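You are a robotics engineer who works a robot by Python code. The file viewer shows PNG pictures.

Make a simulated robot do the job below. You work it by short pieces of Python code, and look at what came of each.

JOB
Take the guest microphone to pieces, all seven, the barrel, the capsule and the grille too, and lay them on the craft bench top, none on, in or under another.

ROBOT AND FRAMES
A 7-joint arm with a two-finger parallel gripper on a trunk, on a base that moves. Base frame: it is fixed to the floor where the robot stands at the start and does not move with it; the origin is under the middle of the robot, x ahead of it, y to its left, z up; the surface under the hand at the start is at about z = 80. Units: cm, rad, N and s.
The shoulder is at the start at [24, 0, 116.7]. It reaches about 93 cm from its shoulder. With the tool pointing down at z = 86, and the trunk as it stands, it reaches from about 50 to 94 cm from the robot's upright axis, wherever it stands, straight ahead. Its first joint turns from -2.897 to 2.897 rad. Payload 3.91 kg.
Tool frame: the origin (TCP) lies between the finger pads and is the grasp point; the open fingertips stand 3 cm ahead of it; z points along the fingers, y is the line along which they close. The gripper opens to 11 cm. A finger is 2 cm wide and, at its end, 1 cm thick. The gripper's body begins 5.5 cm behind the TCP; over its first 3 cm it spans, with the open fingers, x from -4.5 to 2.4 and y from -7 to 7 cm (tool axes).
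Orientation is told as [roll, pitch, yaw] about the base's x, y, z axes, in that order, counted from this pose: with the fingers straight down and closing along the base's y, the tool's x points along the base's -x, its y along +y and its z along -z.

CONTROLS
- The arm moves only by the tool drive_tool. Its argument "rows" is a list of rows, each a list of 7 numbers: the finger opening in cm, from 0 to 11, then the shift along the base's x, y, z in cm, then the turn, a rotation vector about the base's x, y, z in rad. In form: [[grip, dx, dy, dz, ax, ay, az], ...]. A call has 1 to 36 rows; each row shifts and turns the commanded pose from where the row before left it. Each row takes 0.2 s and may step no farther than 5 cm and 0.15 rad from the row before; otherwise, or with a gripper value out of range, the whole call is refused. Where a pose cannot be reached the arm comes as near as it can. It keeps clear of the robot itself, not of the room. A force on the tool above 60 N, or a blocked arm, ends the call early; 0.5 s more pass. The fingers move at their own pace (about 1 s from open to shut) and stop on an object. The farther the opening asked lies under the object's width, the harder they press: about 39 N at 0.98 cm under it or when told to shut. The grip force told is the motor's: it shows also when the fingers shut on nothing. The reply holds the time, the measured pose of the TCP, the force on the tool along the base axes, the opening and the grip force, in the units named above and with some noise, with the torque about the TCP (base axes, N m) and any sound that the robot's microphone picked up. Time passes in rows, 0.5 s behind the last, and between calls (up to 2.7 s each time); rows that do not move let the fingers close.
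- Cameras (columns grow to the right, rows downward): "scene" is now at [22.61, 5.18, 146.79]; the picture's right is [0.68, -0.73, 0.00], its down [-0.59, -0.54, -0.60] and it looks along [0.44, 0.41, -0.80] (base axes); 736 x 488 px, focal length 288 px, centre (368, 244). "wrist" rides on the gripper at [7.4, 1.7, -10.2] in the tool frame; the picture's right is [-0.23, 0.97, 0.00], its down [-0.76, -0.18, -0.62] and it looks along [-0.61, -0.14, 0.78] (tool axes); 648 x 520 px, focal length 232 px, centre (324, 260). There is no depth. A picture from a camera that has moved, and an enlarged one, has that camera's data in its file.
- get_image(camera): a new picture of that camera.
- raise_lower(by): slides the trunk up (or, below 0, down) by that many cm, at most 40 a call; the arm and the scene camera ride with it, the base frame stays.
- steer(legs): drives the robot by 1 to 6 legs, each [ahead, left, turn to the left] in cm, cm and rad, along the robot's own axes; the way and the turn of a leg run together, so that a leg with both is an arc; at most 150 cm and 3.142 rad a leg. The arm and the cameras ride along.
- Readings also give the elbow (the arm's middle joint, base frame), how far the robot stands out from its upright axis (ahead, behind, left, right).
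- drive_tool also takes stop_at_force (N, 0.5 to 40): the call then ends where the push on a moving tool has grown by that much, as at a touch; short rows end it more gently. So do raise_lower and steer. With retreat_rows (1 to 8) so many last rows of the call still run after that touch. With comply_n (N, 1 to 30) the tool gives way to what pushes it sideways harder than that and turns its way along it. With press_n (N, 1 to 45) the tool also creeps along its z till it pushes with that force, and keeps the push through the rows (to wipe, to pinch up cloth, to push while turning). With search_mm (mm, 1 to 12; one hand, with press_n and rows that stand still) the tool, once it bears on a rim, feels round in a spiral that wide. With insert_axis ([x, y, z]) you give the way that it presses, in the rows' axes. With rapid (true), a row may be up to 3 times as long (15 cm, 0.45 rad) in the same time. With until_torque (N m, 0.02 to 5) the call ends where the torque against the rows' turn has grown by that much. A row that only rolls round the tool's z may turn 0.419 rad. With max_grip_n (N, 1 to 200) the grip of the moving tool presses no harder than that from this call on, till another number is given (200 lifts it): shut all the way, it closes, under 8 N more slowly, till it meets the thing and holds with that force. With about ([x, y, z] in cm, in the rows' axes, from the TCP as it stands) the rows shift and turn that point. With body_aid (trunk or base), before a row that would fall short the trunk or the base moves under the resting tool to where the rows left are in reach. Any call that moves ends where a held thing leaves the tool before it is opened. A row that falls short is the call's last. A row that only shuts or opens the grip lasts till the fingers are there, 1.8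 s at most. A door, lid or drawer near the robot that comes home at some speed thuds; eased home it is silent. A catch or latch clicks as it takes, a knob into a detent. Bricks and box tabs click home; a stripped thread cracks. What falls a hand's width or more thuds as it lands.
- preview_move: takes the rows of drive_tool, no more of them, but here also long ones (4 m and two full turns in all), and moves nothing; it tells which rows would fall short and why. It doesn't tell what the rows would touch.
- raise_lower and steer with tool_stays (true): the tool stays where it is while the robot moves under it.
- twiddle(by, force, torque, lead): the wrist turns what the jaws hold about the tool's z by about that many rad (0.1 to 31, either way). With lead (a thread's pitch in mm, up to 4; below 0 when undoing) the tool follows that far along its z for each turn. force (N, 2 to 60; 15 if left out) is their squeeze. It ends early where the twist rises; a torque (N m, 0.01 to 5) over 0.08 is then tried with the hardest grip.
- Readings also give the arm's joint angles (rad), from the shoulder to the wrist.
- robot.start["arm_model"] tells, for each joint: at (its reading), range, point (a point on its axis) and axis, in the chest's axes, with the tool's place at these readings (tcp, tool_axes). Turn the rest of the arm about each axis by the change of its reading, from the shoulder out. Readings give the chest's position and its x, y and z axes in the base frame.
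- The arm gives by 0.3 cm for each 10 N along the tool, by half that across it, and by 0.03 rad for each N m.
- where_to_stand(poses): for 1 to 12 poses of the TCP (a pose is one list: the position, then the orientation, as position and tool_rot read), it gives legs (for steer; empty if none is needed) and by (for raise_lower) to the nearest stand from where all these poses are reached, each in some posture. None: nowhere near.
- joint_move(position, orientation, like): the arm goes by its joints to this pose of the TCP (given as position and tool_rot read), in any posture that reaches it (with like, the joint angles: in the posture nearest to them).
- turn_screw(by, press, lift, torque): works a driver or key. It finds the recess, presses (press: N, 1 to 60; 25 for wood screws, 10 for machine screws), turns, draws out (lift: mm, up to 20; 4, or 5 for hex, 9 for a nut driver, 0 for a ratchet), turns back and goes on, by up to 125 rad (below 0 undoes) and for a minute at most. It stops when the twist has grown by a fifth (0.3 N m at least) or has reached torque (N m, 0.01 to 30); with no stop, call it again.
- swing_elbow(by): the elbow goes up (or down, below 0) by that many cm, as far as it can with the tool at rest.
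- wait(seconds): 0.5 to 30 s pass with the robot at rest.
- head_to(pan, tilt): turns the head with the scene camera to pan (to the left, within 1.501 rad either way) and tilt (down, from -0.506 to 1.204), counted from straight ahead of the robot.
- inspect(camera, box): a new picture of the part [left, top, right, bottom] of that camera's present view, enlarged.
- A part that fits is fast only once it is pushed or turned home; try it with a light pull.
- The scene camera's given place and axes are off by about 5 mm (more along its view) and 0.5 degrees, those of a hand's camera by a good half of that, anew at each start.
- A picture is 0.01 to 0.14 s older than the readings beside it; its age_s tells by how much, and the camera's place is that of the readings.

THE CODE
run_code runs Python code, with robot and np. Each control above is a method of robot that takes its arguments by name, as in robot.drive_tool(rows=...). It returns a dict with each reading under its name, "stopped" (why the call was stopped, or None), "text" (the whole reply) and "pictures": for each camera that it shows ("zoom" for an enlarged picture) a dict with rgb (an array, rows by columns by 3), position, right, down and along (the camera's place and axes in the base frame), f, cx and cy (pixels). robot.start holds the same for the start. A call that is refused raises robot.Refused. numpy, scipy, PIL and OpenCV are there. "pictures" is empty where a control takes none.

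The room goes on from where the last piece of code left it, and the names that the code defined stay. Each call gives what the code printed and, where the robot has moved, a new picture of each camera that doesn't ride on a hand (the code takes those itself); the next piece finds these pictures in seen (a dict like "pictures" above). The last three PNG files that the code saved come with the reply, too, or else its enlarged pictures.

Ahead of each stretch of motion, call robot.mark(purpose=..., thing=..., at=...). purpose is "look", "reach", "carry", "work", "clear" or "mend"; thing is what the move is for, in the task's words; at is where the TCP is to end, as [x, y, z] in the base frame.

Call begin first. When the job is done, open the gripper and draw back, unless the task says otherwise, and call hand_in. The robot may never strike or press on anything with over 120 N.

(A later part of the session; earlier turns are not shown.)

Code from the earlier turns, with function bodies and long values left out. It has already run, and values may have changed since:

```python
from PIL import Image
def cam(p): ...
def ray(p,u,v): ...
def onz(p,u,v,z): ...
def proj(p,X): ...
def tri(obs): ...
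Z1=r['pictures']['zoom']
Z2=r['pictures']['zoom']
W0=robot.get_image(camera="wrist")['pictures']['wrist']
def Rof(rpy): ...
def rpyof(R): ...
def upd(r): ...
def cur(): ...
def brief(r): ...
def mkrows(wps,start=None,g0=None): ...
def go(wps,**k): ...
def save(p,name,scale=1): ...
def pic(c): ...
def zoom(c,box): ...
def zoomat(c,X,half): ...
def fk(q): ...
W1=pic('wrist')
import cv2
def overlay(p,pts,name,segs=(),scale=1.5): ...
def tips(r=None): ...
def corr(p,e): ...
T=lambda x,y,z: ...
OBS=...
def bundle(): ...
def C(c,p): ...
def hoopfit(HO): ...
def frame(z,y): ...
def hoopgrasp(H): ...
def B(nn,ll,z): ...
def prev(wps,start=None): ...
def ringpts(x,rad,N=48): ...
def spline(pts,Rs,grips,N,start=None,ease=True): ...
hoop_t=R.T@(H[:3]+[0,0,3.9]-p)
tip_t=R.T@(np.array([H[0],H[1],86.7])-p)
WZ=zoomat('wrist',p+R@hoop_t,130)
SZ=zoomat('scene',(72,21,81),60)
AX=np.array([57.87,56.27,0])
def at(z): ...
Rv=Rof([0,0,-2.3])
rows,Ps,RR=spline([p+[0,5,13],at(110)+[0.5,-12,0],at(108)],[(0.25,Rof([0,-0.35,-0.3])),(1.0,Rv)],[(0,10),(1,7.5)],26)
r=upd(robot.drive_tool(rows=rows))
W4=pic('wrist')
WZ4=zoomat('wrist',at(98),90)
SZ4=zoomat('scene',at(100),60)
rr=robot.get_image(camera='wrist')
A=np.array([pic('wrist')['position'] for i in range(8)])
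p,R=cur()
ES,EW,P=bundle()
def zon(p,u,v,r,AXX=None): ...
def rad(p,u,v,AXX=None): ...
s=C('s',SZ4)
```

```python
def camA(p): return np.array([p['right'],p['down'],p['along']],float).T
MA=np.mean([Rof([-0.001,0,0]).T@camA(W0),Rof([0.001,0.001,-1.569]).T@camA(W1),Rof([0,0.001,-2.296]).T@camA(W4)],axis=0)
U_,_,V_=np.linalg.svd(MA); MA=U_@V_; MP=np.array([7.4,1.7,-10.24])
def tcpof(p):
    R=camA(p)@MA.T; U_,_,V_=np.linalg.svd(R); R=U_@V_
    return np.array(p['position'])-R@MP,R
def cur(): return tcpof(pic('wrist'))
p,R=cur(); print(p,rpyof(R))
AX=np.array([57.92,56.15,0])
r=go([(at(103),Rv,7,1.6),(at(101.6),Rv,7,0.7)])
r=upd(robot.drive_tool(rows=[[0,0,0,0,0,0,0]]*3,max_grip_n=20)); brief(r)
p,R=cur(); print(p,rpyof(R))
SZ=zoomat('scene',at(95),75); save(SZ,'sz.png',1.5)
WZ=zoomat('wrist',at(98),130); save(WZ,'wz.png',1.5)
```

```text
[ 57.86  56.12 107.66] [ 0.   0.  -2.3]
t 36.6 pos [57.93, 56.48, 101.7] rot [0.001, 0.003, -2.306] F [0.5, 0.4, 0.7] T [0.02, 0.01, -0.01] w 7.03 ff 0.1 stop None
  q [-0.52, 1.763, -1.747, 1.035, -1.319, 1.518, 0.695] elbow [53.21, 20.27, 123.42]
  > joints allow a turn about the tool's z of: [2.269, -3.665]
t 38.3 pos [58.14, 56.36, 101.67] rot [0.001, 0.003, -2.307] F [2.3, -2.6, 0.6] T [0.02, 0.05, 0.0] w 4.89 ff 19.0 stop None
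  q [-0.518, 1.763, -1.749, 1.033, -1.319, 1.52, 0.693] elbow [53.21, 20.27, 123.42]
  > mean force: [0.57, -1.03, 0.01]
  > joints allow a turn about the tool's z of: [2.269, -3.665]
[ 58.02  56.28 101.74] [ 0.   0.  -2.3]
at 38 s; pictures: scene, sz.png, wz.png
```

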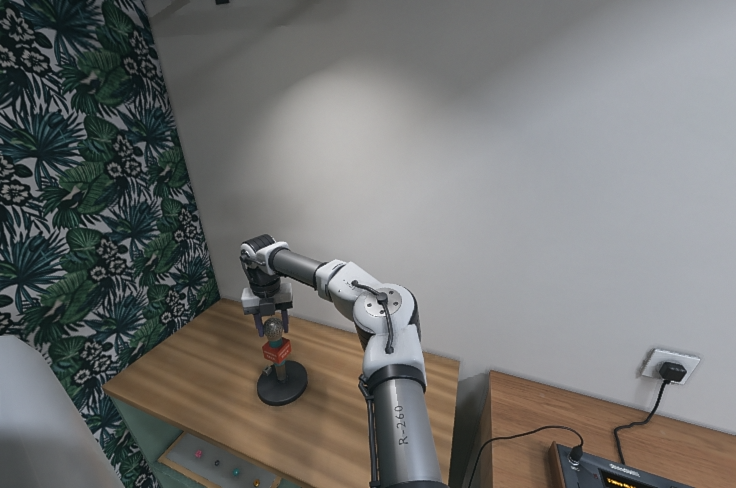

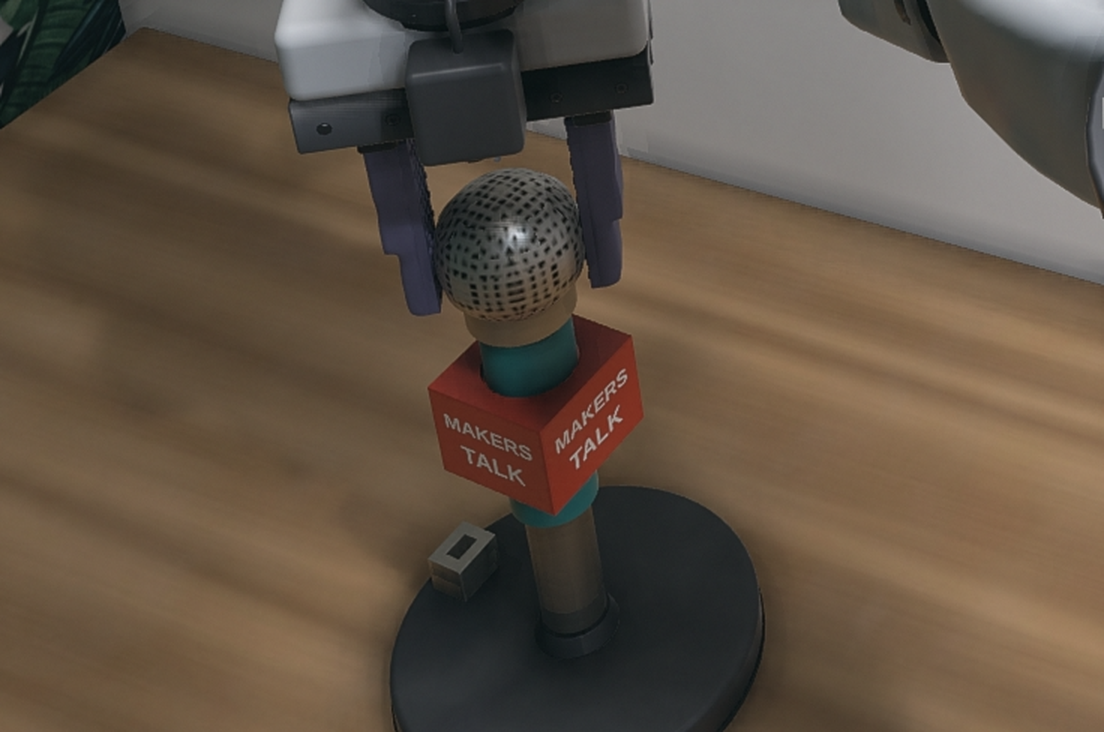

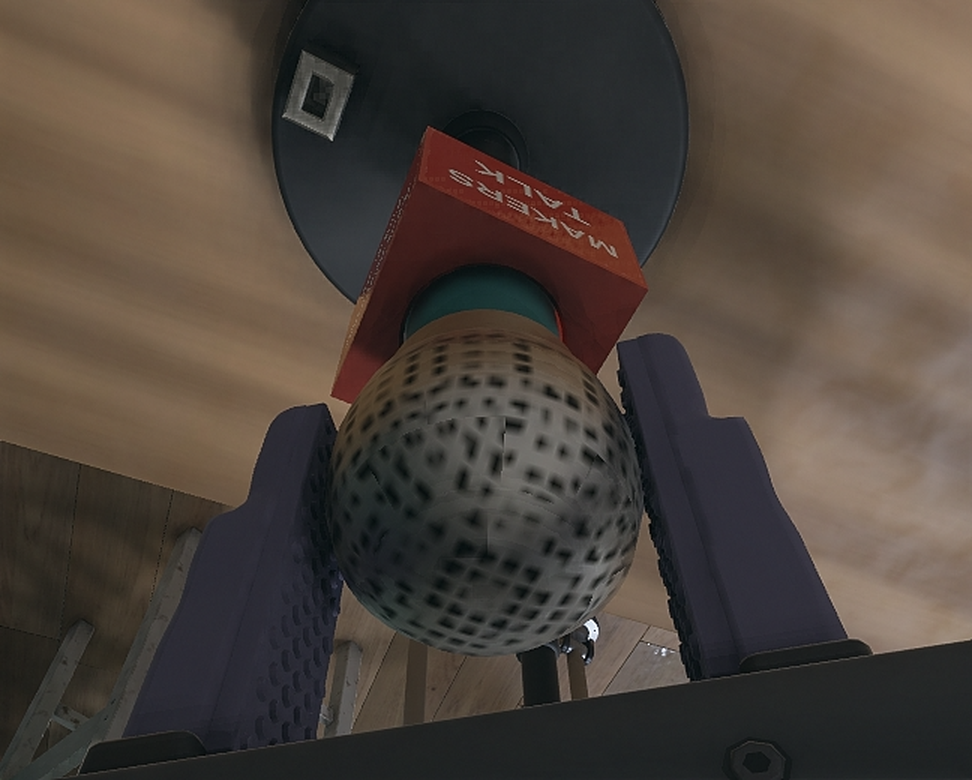

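```python
wz=C('w',WZ)
print(onz(wz,487/1.5,499/1.5,100.75))
for k,(u,v) in dict(A=(331,396),D=(647,290),B=(419,179)).items(): print(k,onz(wz,u/1.5,v/1.5,95.55))
w4=C('w',WZ4)
for k,(u,v) in dict(A=(313,424),D=(680,293),B=(420,160)).items(): print(k,onz(w4,u/1.5,v/1.5,95.55))
s=C('s',SZ); s4=C('s',SZ4)
print(onz(s,429/1.5,388/1.5,95.55),onz(s,631/1.5,335/1.5,95.55),onz(s4,426/1.5,531/1.5,95.55),onz(s4,682/1.5,466/1.5,95.55))
```

```text
[ 58.    56.13 100.75]
A [55.24 58.13 95.55]
D [60.77 54.23 95.55]
B [60.01 58.96 95.55]
A [55.12 58.06 95.55]
D [60.74 54.14 95.55]
B [59.9  58.88 95.55]
[55.05 58.08 95.55] [60.77 54.26 95.55] [55.04 58.07 95.55] [60.78 54.14 95.55]
at 38 s; pictures: none, as the robot has not moved
```

```python
robot.mark(purpose="work", thing="grille", at=at(101.8).round(1).tolist())
rows=[[0,0.01,-0.14,0,0,0,0.05]]+[[0,0,0,0.003,0,0,0.13]]*6
r=upd(robot.drive_tool(rows=rows,until_torque=0.7)); brief(r)
p,R=cur(); print(p,rpyof(R))
SZ=zoomat('scene',at(95),75); save(SZ,'sz.png',1.5)
WZ=zoomat('wrist',at(98),130); save(WZ,'wz.png',1.5)
```

```text
t 40.1 pos [57.95, 56.21, 101.8] rot [-0.002, 0.001, -1.47] F [-0.8, 0.2, 2.2] T [0.01, 0.03, -0.04] w 4.81 ff 20.1 stop None
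  q [-0.51, 1.738, -1.702, 1.042, -1.36, 1.541, -0.133] elbow [53.42, 20.05, 122.67]
  > joints allow a turn about the tool's z of: [3.142, -2.793]
[ 58.    56.28 101.71] [-0.    0.   -1.47]
at 40 s; pictures: scene, sz.png, wz.png
```

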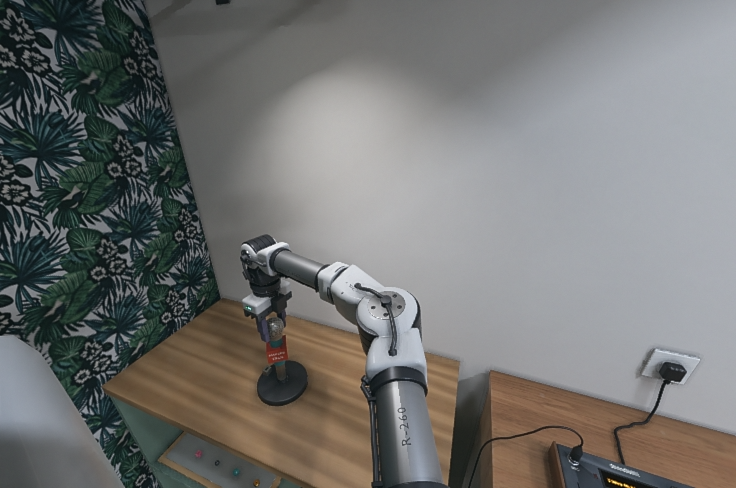

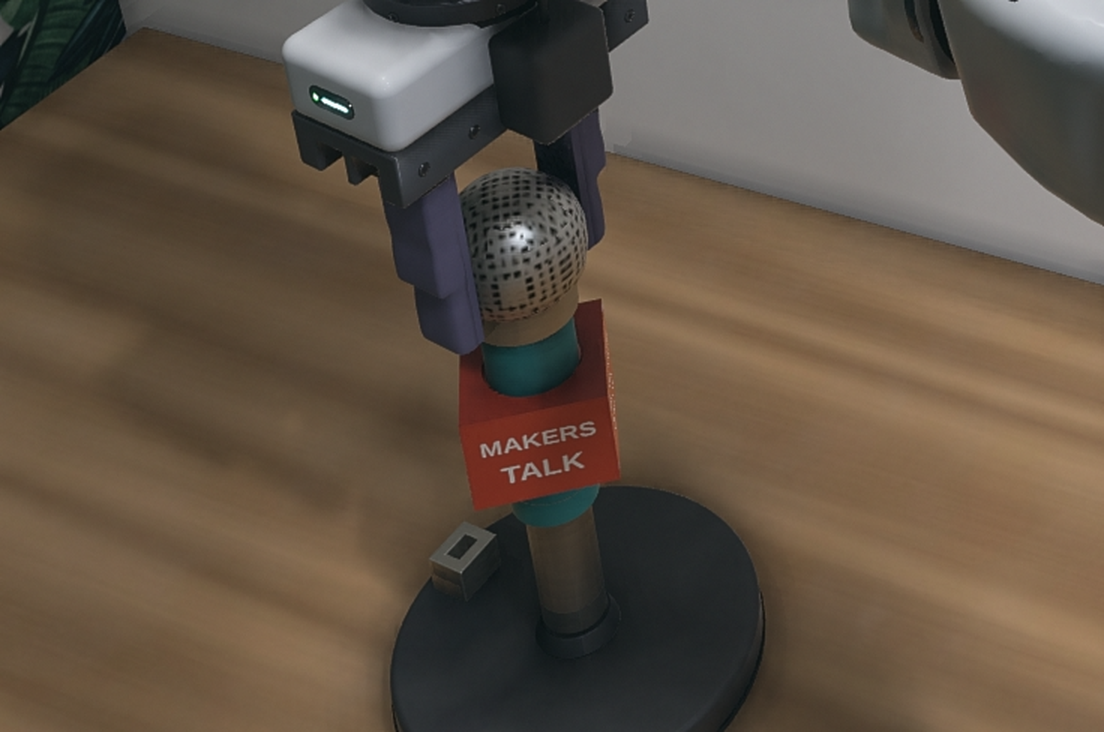

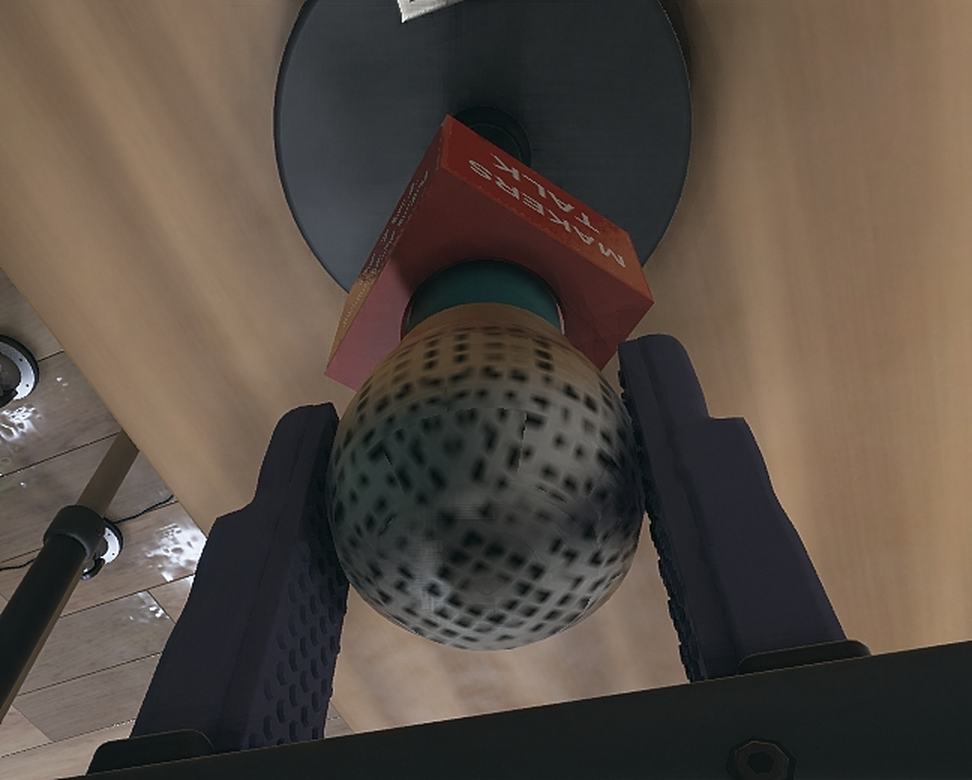

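```python
p,R=cur()
robot.mark(purpose="work", thing="grille", at=(p+[0,0,1.2]).round(1).tolist())
r=go([(p+[0,0,1.2],None,0,0.15)],stop_at_force=14)
p,R=cur(); print(p,rpyof(R))
SZb=zoomat('scene',at(95),75); save(SZb,'sz.png',1.5)
WZ=zoomat('wrist',at(98),130); save(WZ,'wz.png',1.5)
```

```text
t 41.9 pos [57.96, 56.23, 101.81] rot [-0.004, 0.002, -1.472] F [-1.2, -2.0, -7.3] T [0.01, 0.02, 0.0] w 4.81 ff 19.9 stop stopped in row 7: the force on the tool changed by as much as was asked; the commanded pose now lies on the row's line, as far along as the tool got
  q [-0.51, 1.738, -1.702, 1.042, -1.358, 1.543, -0.131] elbow [53.42, 20.05, 122.67]
  > joints allow a turn about the tool's z of: [3.142, -2.793]
  > stopped in row 7: the force on the tool changed by as much as was asked; the commanded pose now lies on the row's line, as far along as the tool got
[ 58.02  56.24 101.68] [-0.   -0.   -1.47]
at 42 s; pictures: scene, sz.png, wz.png
```

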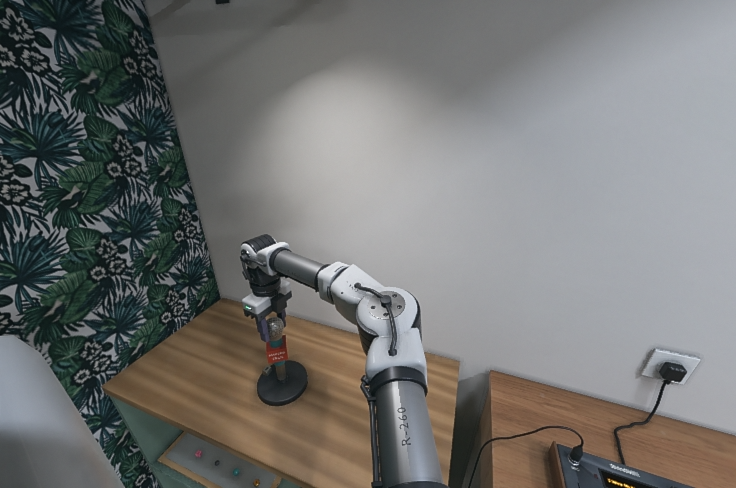

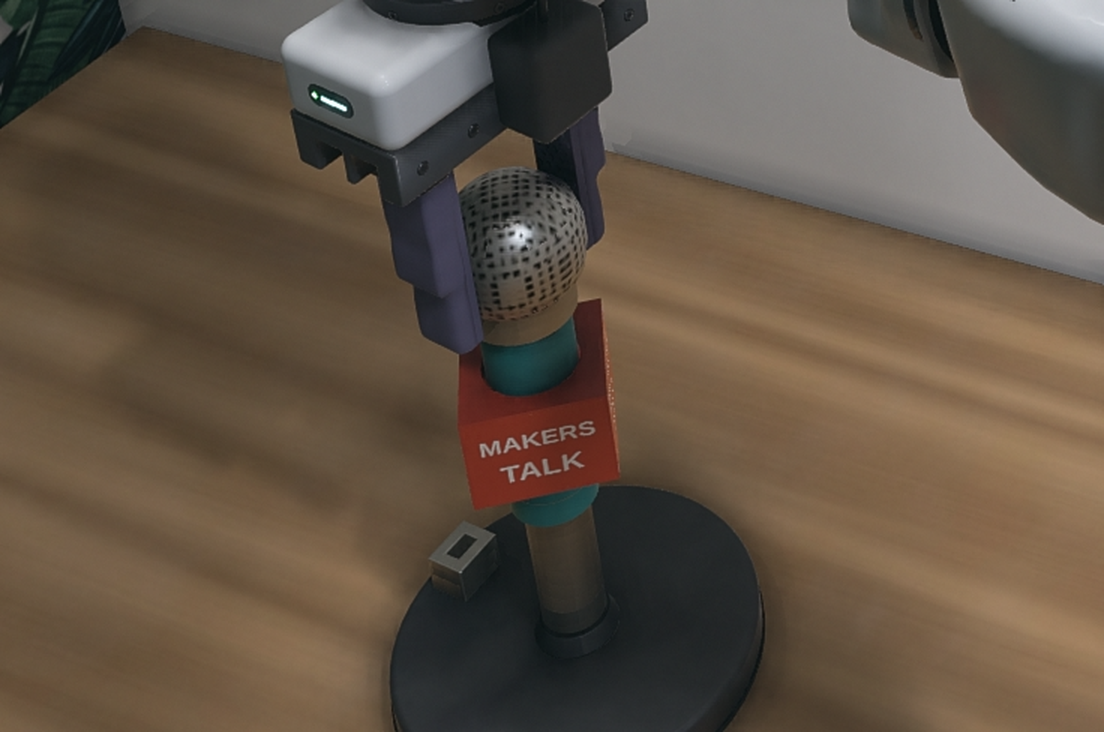

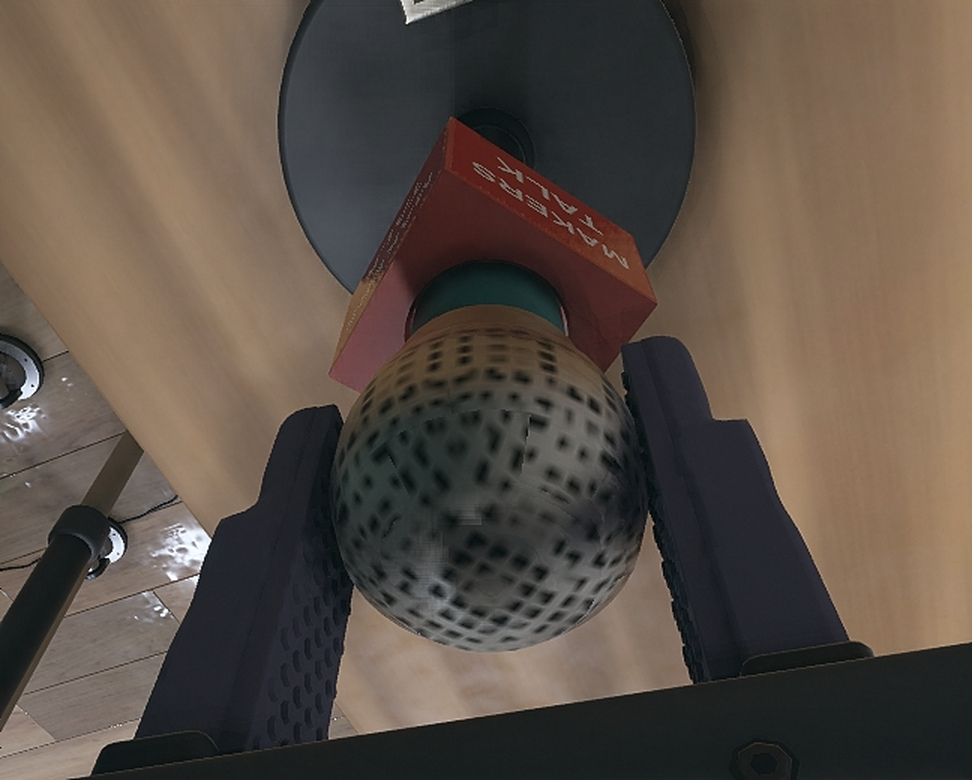

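```python
Z2b=zoom("scene",[240,345,320,410])
def enh(p,box,s=3,g=0.55):
    im=p['rgb'][box[1]:box[3],box[0]:box[2]].astype(float)/255
    im=(im/np.percentile(im,99.5)).clip(0,1)**g
    return cv2.resize((im*255).astype(np.uint8),None,fx=s,fy=s,interpolation=cv2.INTER_CUBIC)
Image.fromarray(np.hstack([enh(Z2,(290,100,460,310)),enh(Z2b,(290,100,460,310))])).save('a.png')
ims=[zoomat('wrist',at(83),40) for i in range(4)]
m=dict(ims[0]); m['rgb']=np.mean([i['rgb'] for i in ims],axis=0).astype(np.uint8)
Image.fromarray(enh(m,(0,0,648,520),1.5)).save('b.png')
ims=[zoomat('scene',at(95),45) for i in range(4)]
m=dict(ims[0]); m['rgb']=np.mean([i['rgb'] for i in ims],axis=0).astype(np.uint8)
Image.fromarray(enh(m,(150,0,600,488),2,0.8)).save('c.png')
```

```text
at 42 s; pictures: a.png, b.png, c.png
```

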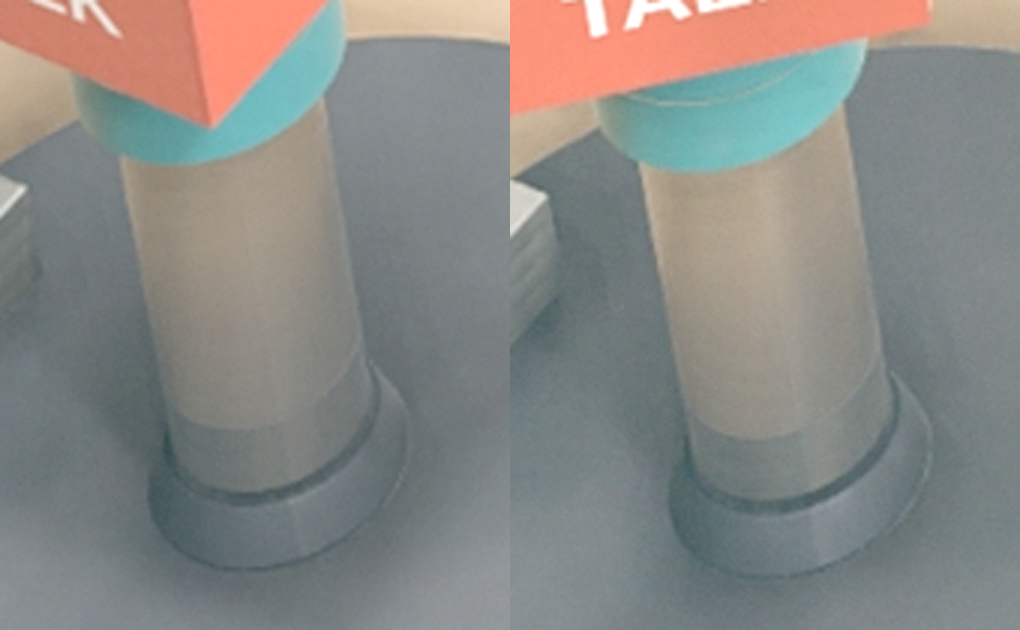

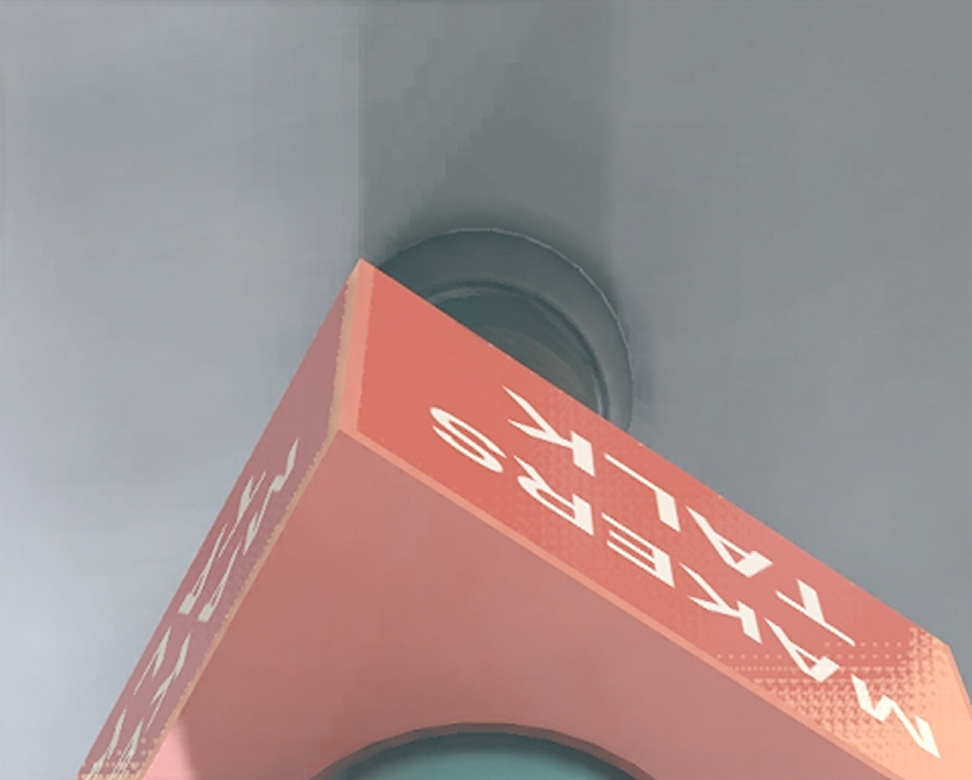

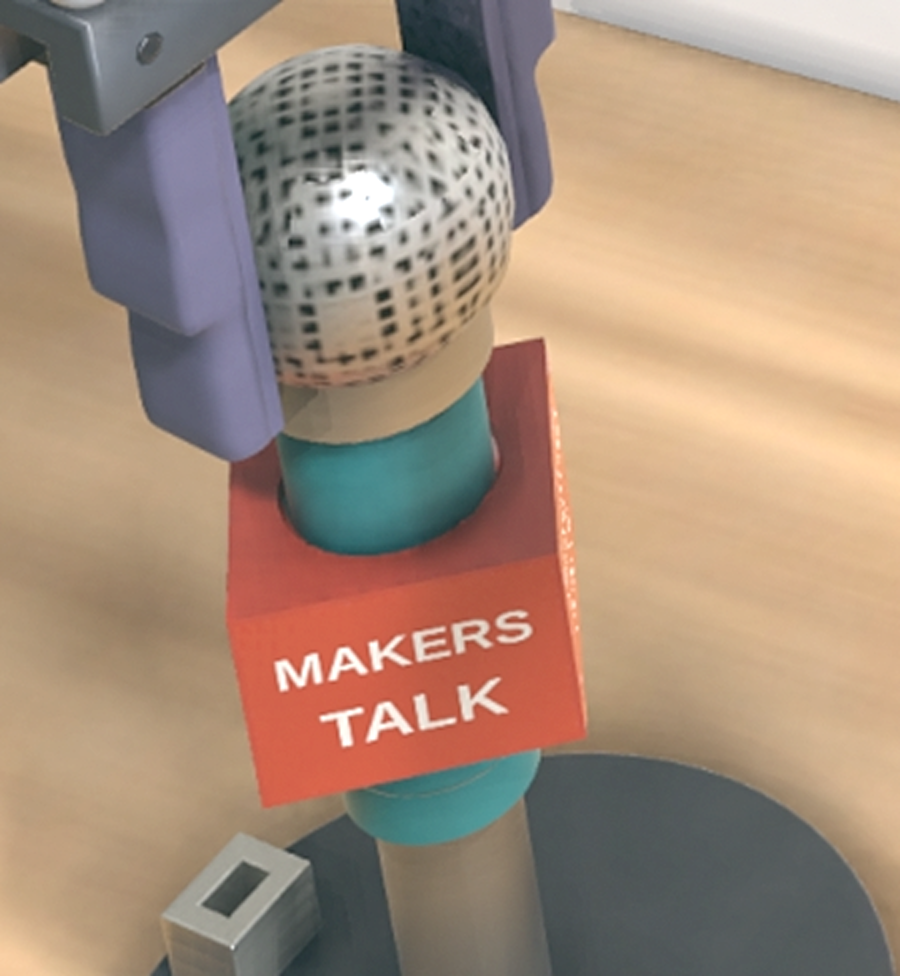

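```python
r=upd(robot.drive_tool(rows=[[0,0,0,0.1,0,0,0]]*8+[[0,0,0,0,0,0,0]]*2,stop_at_force=18,max_grip_n=30)); brief(r)
p,R=cur(); print(p,rpyof(R))
SZc=zoomat('scene',at(91),85); save(SZc,'sz.png',1.5)
WZ=zoomat('wrist',at(98),130); save(WZ,'wz.png',1.5)
```

```text
t 44.0 pos [58.06, 56.47, 102.02] rot [-0.005, 0.0, -1.472] F [-1.2, -0.2, -20.6] T [0.04, 0.01, 0.0] w 4.78 ff 30.8 stop None
  q [-0.511, 1.742, -1.7, 1.037, -1.356, 1.548, -0.133] elbow [53.29, 20.69, 122.37]
  > mean force: [0.06, 0.05, -20.66]
  > joints allow a turn about the tool's z of: [3.142, -2.793]
[ 58.03  56.28 101.99] [-0.   -0.   -1.47]
at 44 s; pictures: scene, sz.png, wz.png
```

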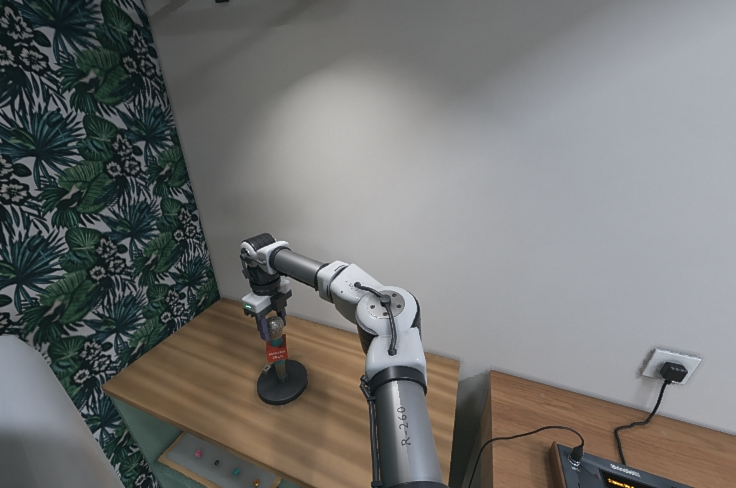

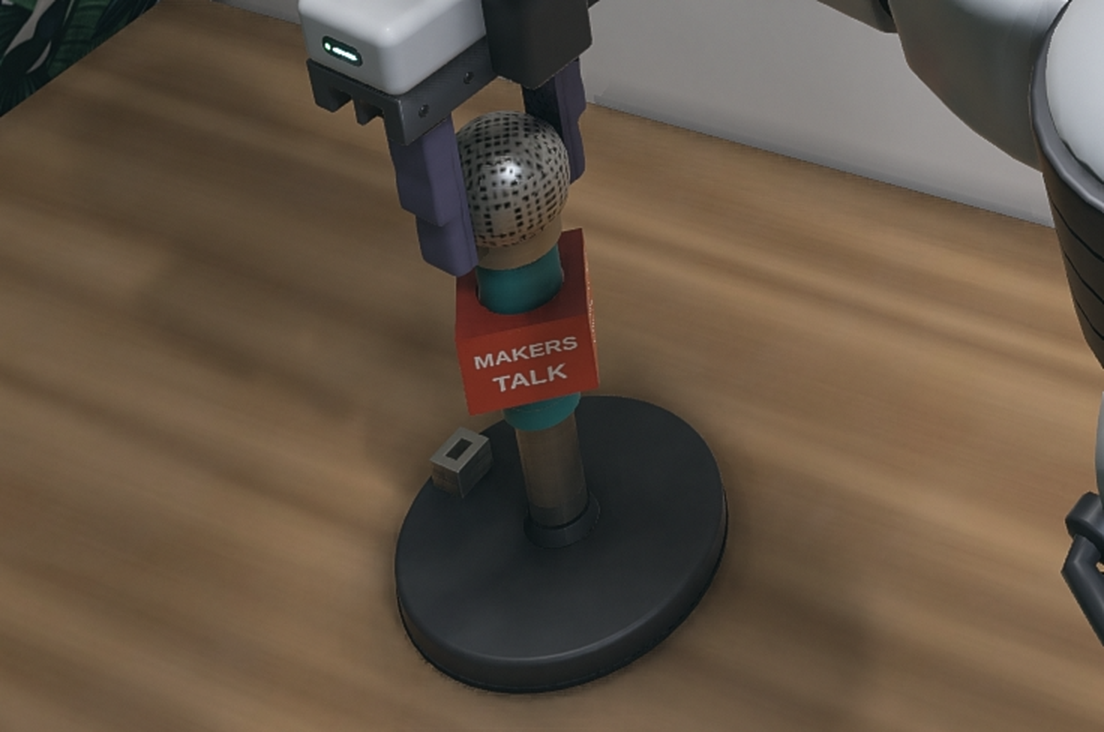

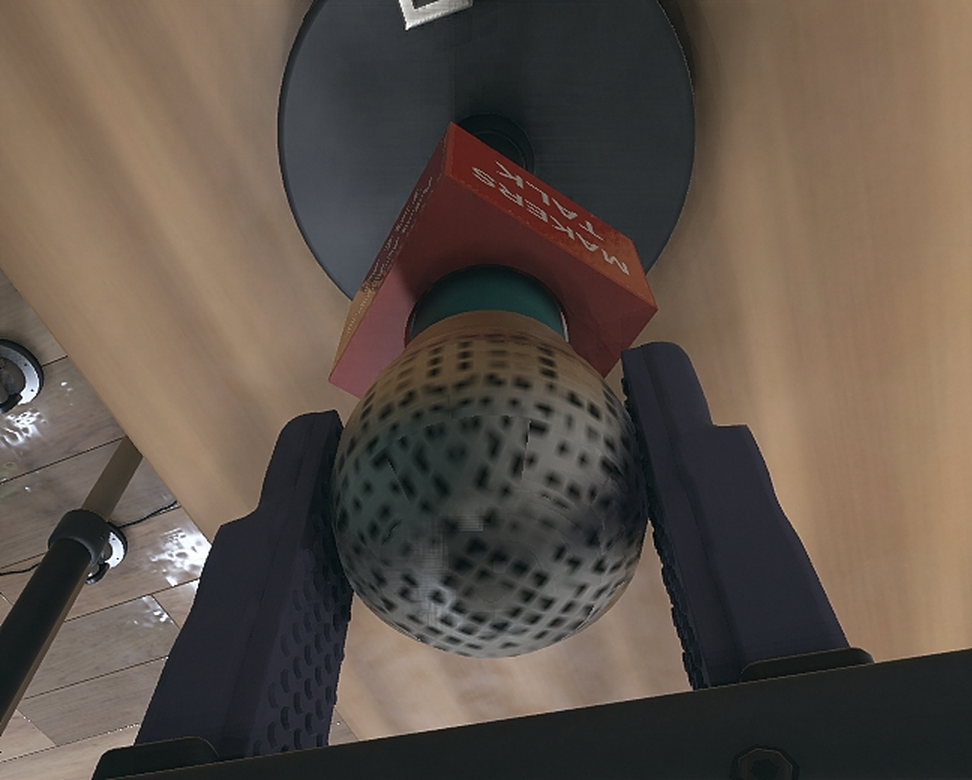

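```python
Z6=[0,0,0,0,0,0,0]
r=upd(robot.drive_tool(rows=[[0,0,0,-0.2,0,0,0]]*5+[Z6]*4)); brief(r)
p,R=cur(); print(p,rpyof(R))
SA=zoomat('scene',at(87),45)
robot.mark(purpose="work", thing="grille", at=at(101.8).round(1).tolist())
r=upd(robot.drive_tool(rows=[[0,0,0,0,0,0,0.12]]*9+[Z6]*4,until_torque=0.5)); brief(r)
p,R=cur(); print(p,rpyof(R))
SB=zoomat('scene',at(87),45)
Image.fromarray(np.hstack([enh(SA,(220,0,520,488),1.8,0.6),enh(SB,(220,0,520,488),1.8,0.6)])).save('a.png')
WZ=zoomat('wrist',at(98),130); save(WZ,'wz.png',1.5)
```

```text
t 45.9 pos [57.97, 56.31, 101.79] rot [0.0, 0.005, -1.473] F [0.5, 2.5, -0.1] T [0.11, -0.06, 0.05] w 4.78 ff 30.4 stop None
  q [-0.508, 1.738, -1.702, 1.044, -1.36, 1.539, -0.131] elbow [53.39, 20.39, 122.67]
  > mean force: [-0.22, 2.21, -1.31]
  > joints allow a turn about the tool's z of: [3.142, -2.793]
[ 58.07  56.22 101.86] [-0.    0.01 -1.47]
t 49.1 pos [57.86, 56.39, 101.64] rot [0.002, 0.004, -0.394] F [-1.5, 2.4, -1.6] T [0.07, -0.03, -0.07] w 4.78 ff 30.5 stop None
  q [-0.504, 1.712, -1.655, 1.044, -1.403, 1.566, -1.208] elbow [53.52, 20.39, 121.69]
  > mean force: [-0.56, 0.76, 0.18]
  > joints allow a turn about the tool's z of: [4.189, -1.745]
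[ 58.01  56.23 101.85] [ 0.    0.01 -0.39]
at 49 s; pictures: scene, a.png, wz.png
```

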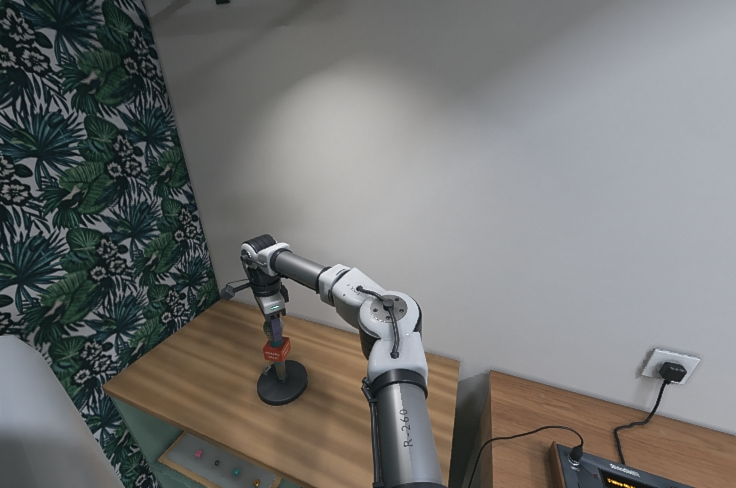

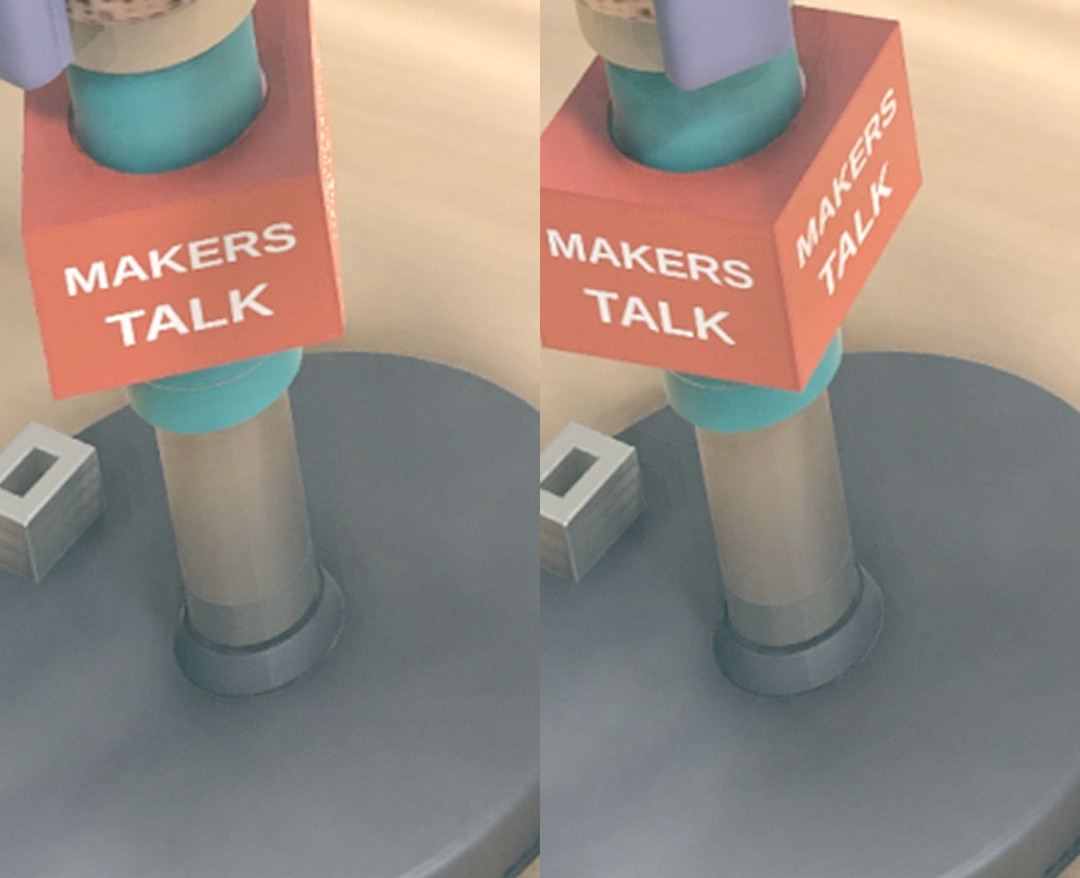

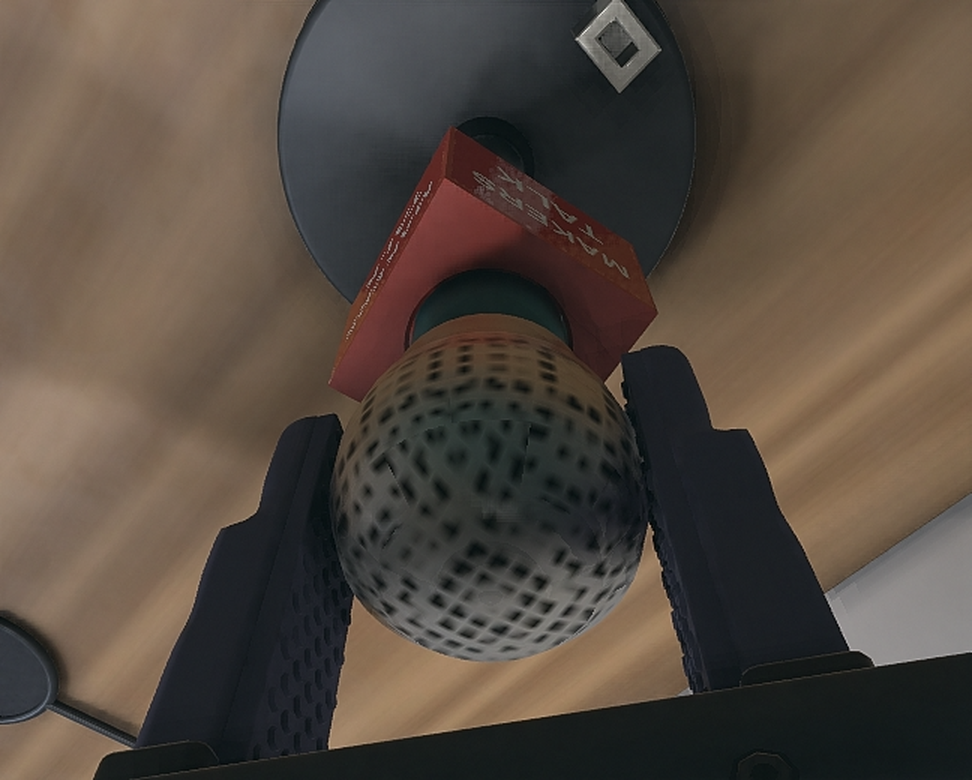

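```python
print(cam(SA),cam(SB))
SB2=[zoomat('scene',at(87),45) for i in range(3)]
def prof(p,z0,z1,rr,N=400,angs=np.linspace(-0.6,0.6,25)):
    s=C('s',p); d=np.array(s['position'])[:2]-AX[:2]; a0=np.arctan2(d[1],d[0])
    zs=np.linspace(z0,z1,N); g=p['rgb'].astype(np.float32); out=[]
    for da in angs:
        uv=np.array([proj(s,AX+[rr*np.cos(a0+da),rr*np.sin(a0+da),z]) for z in zs]).astype(np.float32)
        out.append(cv2.remap(g,uv[:,0][None],uv[:,1][None],cv2.INTER_CUBIC)[0])
    return zs,np.mean(out,axis=0)
try:
    import matplotlib; matplotlib.use('Agg'); import matplotlib.pyplot as plt
    fig,ax=plt.subplots(2,1,figsize=(12,9))
    for nm,p_ in dict(start=Z2,A=SA,B=SB).items():
        zs,v=prof(p_,80.5,85.5,1.15); ax[0].plot(zs,v[:,1]/v[:,1].mean(),label=nm)
        zs,v=prof(p_,87,92,1.5,angs=np.linspace(-0.6,-0.2,9)); ax[1].plot(zs,(v[:,1]-v[:,0]),label=nm)
    ax[0].legend(); fig.savefig('a.png')
except Exception as e: print(e)
```

```text
{'position': array([ 24.84,   5.41, 151.09]), 'right': array([ 0.57, -0.82,  0.  ]), 'down': array([-0.36, -0.25, -0.9 ]), 'along': array([ 0.74,  0.51, -0.44]), 'f': 2339.3, 'cx': 1059.3, 'cy': -748.3, 'age_s': 0.026} {'position': array([ 24.83,   5.4 , 151.09]), 'right': array([ 0.57, -0.82,  0.  ]), 'down': array([-0.36, -0.25, -0.9 ]), 'along': array([ 0.74,  0.51, -0.44]), 'f': 2339.3, 'cx': 1059.3, 'cy': -748.3, 'age_s': 0.036}
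No module named 'matplotlib'
at 49 s; pictures: 144_zoom.png, 146_zoom.png, 148_zoom.png
```

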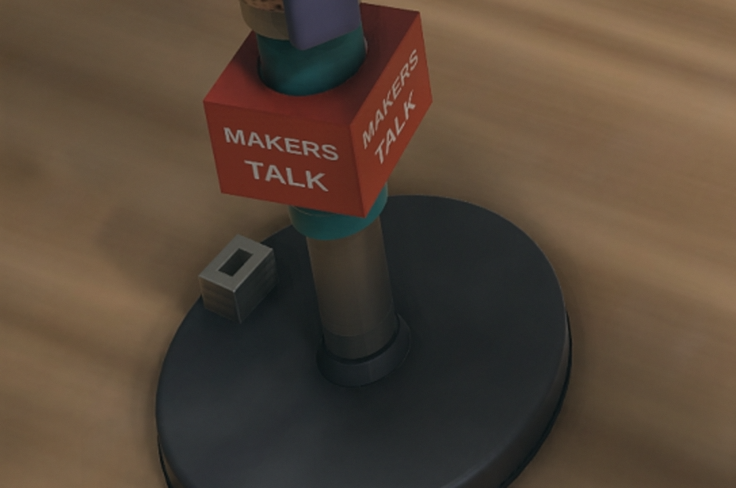

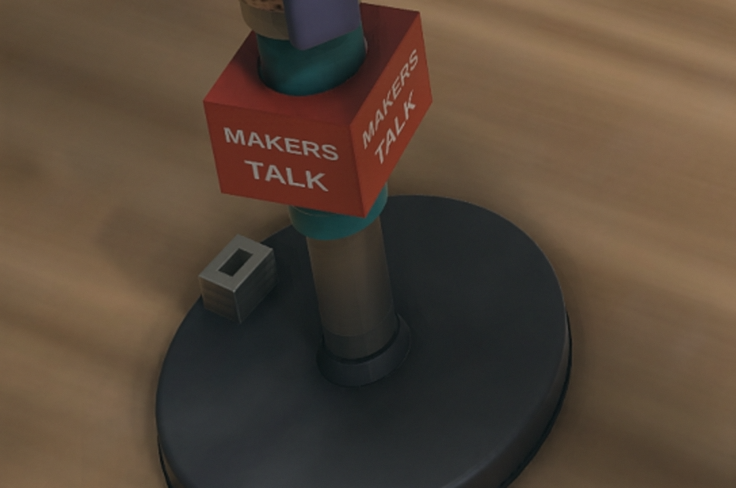

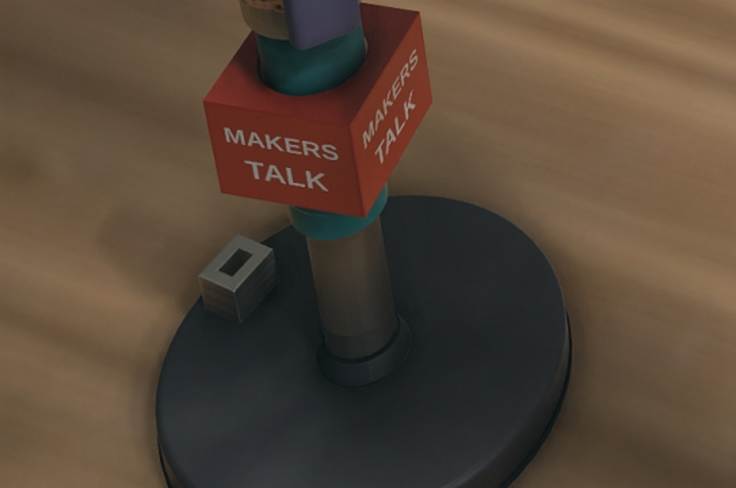

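```python
def plot(curves,name,W=1100,Hh=330):
    ims=[]
    for cs in curves:
        im=np.full((Hh,W,3),255,np.uint8); lo=min(c[1].min() for c in cs); hi=max(c[1].max() for c in cs); z0,z1=cs[0][0][0],cs[0][0][-1]
        for z in np.arange(np.ceil(z0*2)/2,z1,0.5):
            x=int((z-z0)/(z1-z0)*W); cv2.line(im,(x,0),(x,Hh),(220,220,220),1); cv2.putText(im,'%.1f'%z,(x,12),0,0.4,(0,0,0))
        for (zs,v),col in zip(cs,[(255,0,0),(0,160,0),(0,0,255),(200,0,200)]):
            pts=np.c_[(zs-z0)/(z1-z0)*W,Hh-10-(v-lo)/(hi-lo)*(Hh-30)].astype(np.int32); cv2.polylines(im,[pts],False,col,1,cv2.LINE_AA)
        ims.append(im)
    Image.fromarray(np.vstack(ims)).save(name)
c1=[];c2=[];c3=[]
for p_ in (Z2,SA,SB):
    zs,v=prof(p_,80.5,85,1.15); c1.append((zs,v[:,1]/v[:,1].mean()))
    zs,v=prof(p_,88,92,1.5,angs=np.linspace(-0.7,-0.3,9)); c2.append((zs,v[:,1]-v[:,0])); c3.append((zs,v[:,0]))
plot([c1,c2,c3],'a.png')
```

```text
at 49 s; pictures: a.png
```

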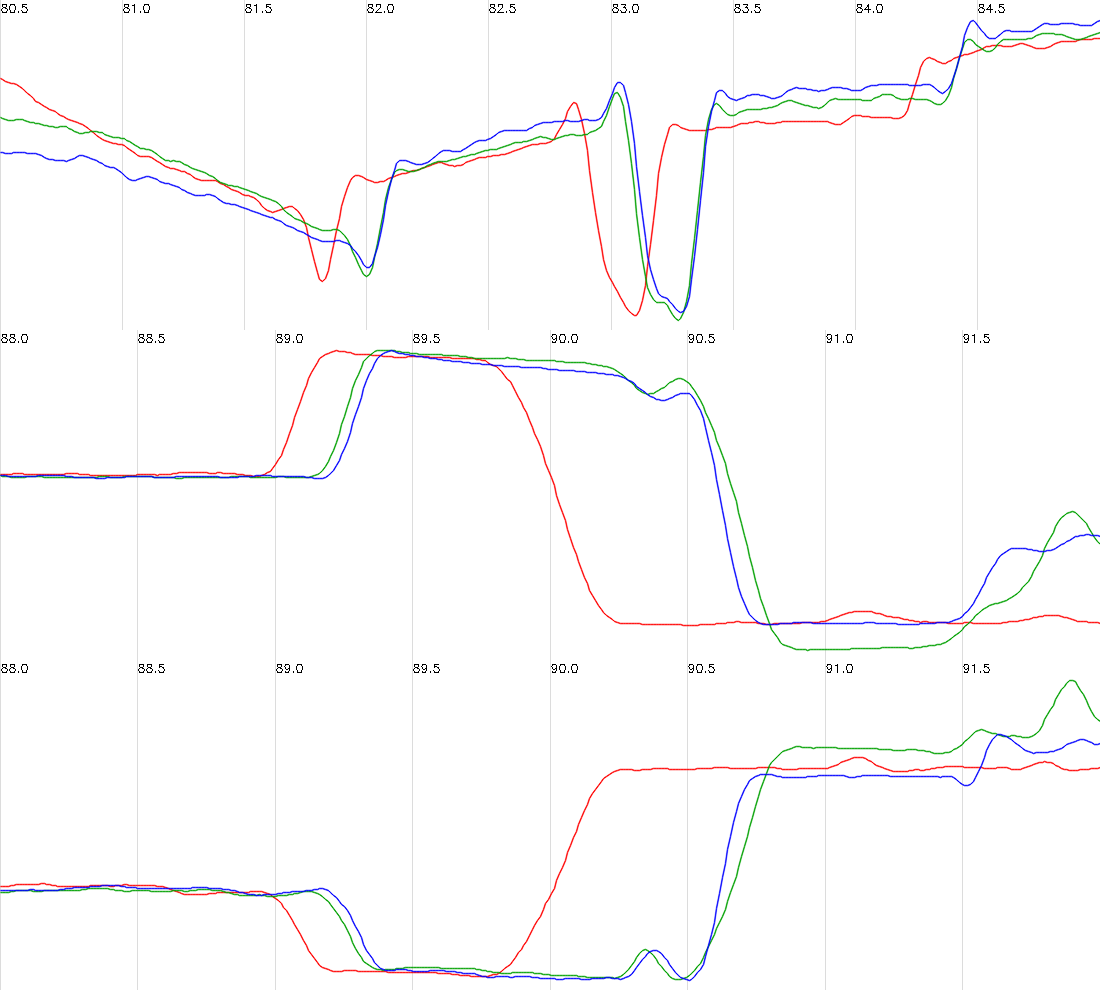

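```python
robot.mark(purpose="mend", thing="barrel", at=at(101.8).round(1).tolist())
rows=[[0,0,0,-0.008,0,0,-0.25]]*6+[[0,0,0,-0.001,0,0,-0.04]]*16
r=upd(robot.drive_tool(rows=rows,until_torque=0.25)); brief(r)
p,R=cur(); print(p,rpyof(R))
SB=zoomat('scene',at(91),75); save(SB,'sz.png',1.5)
WZ=zoomat('wrist',at(98),130); save(WZ,'wz.png',1.5)
```

```text
t 51.5 pos [58.06, 56.25, 101.68] rot [0.001, 0.004, -1.957] F [0.4, 1.1, -0.4] T [-0.07, 0.06, -0.23] w 4.78 ff 30.5 stop stopped in row 8: the torque grew by the amount asked; the commanded pose is now the measured one
  q [-0.51, 1.747, -1.719, 1.042, -1.346, 1.529, 0.347] elbow [53.22, 20.21, 122.72]
  > joints allow a turn about the tool's z of: [2.618, -3.316]
  > stopped in row 8: the torque grew by the amount asked; the commanded pose is now the measured one
[ 58.11  56.2  101.77] [ 0.    0.01 -1.95]
at 52 s; pictures: scene, sz.png, wz.png
```

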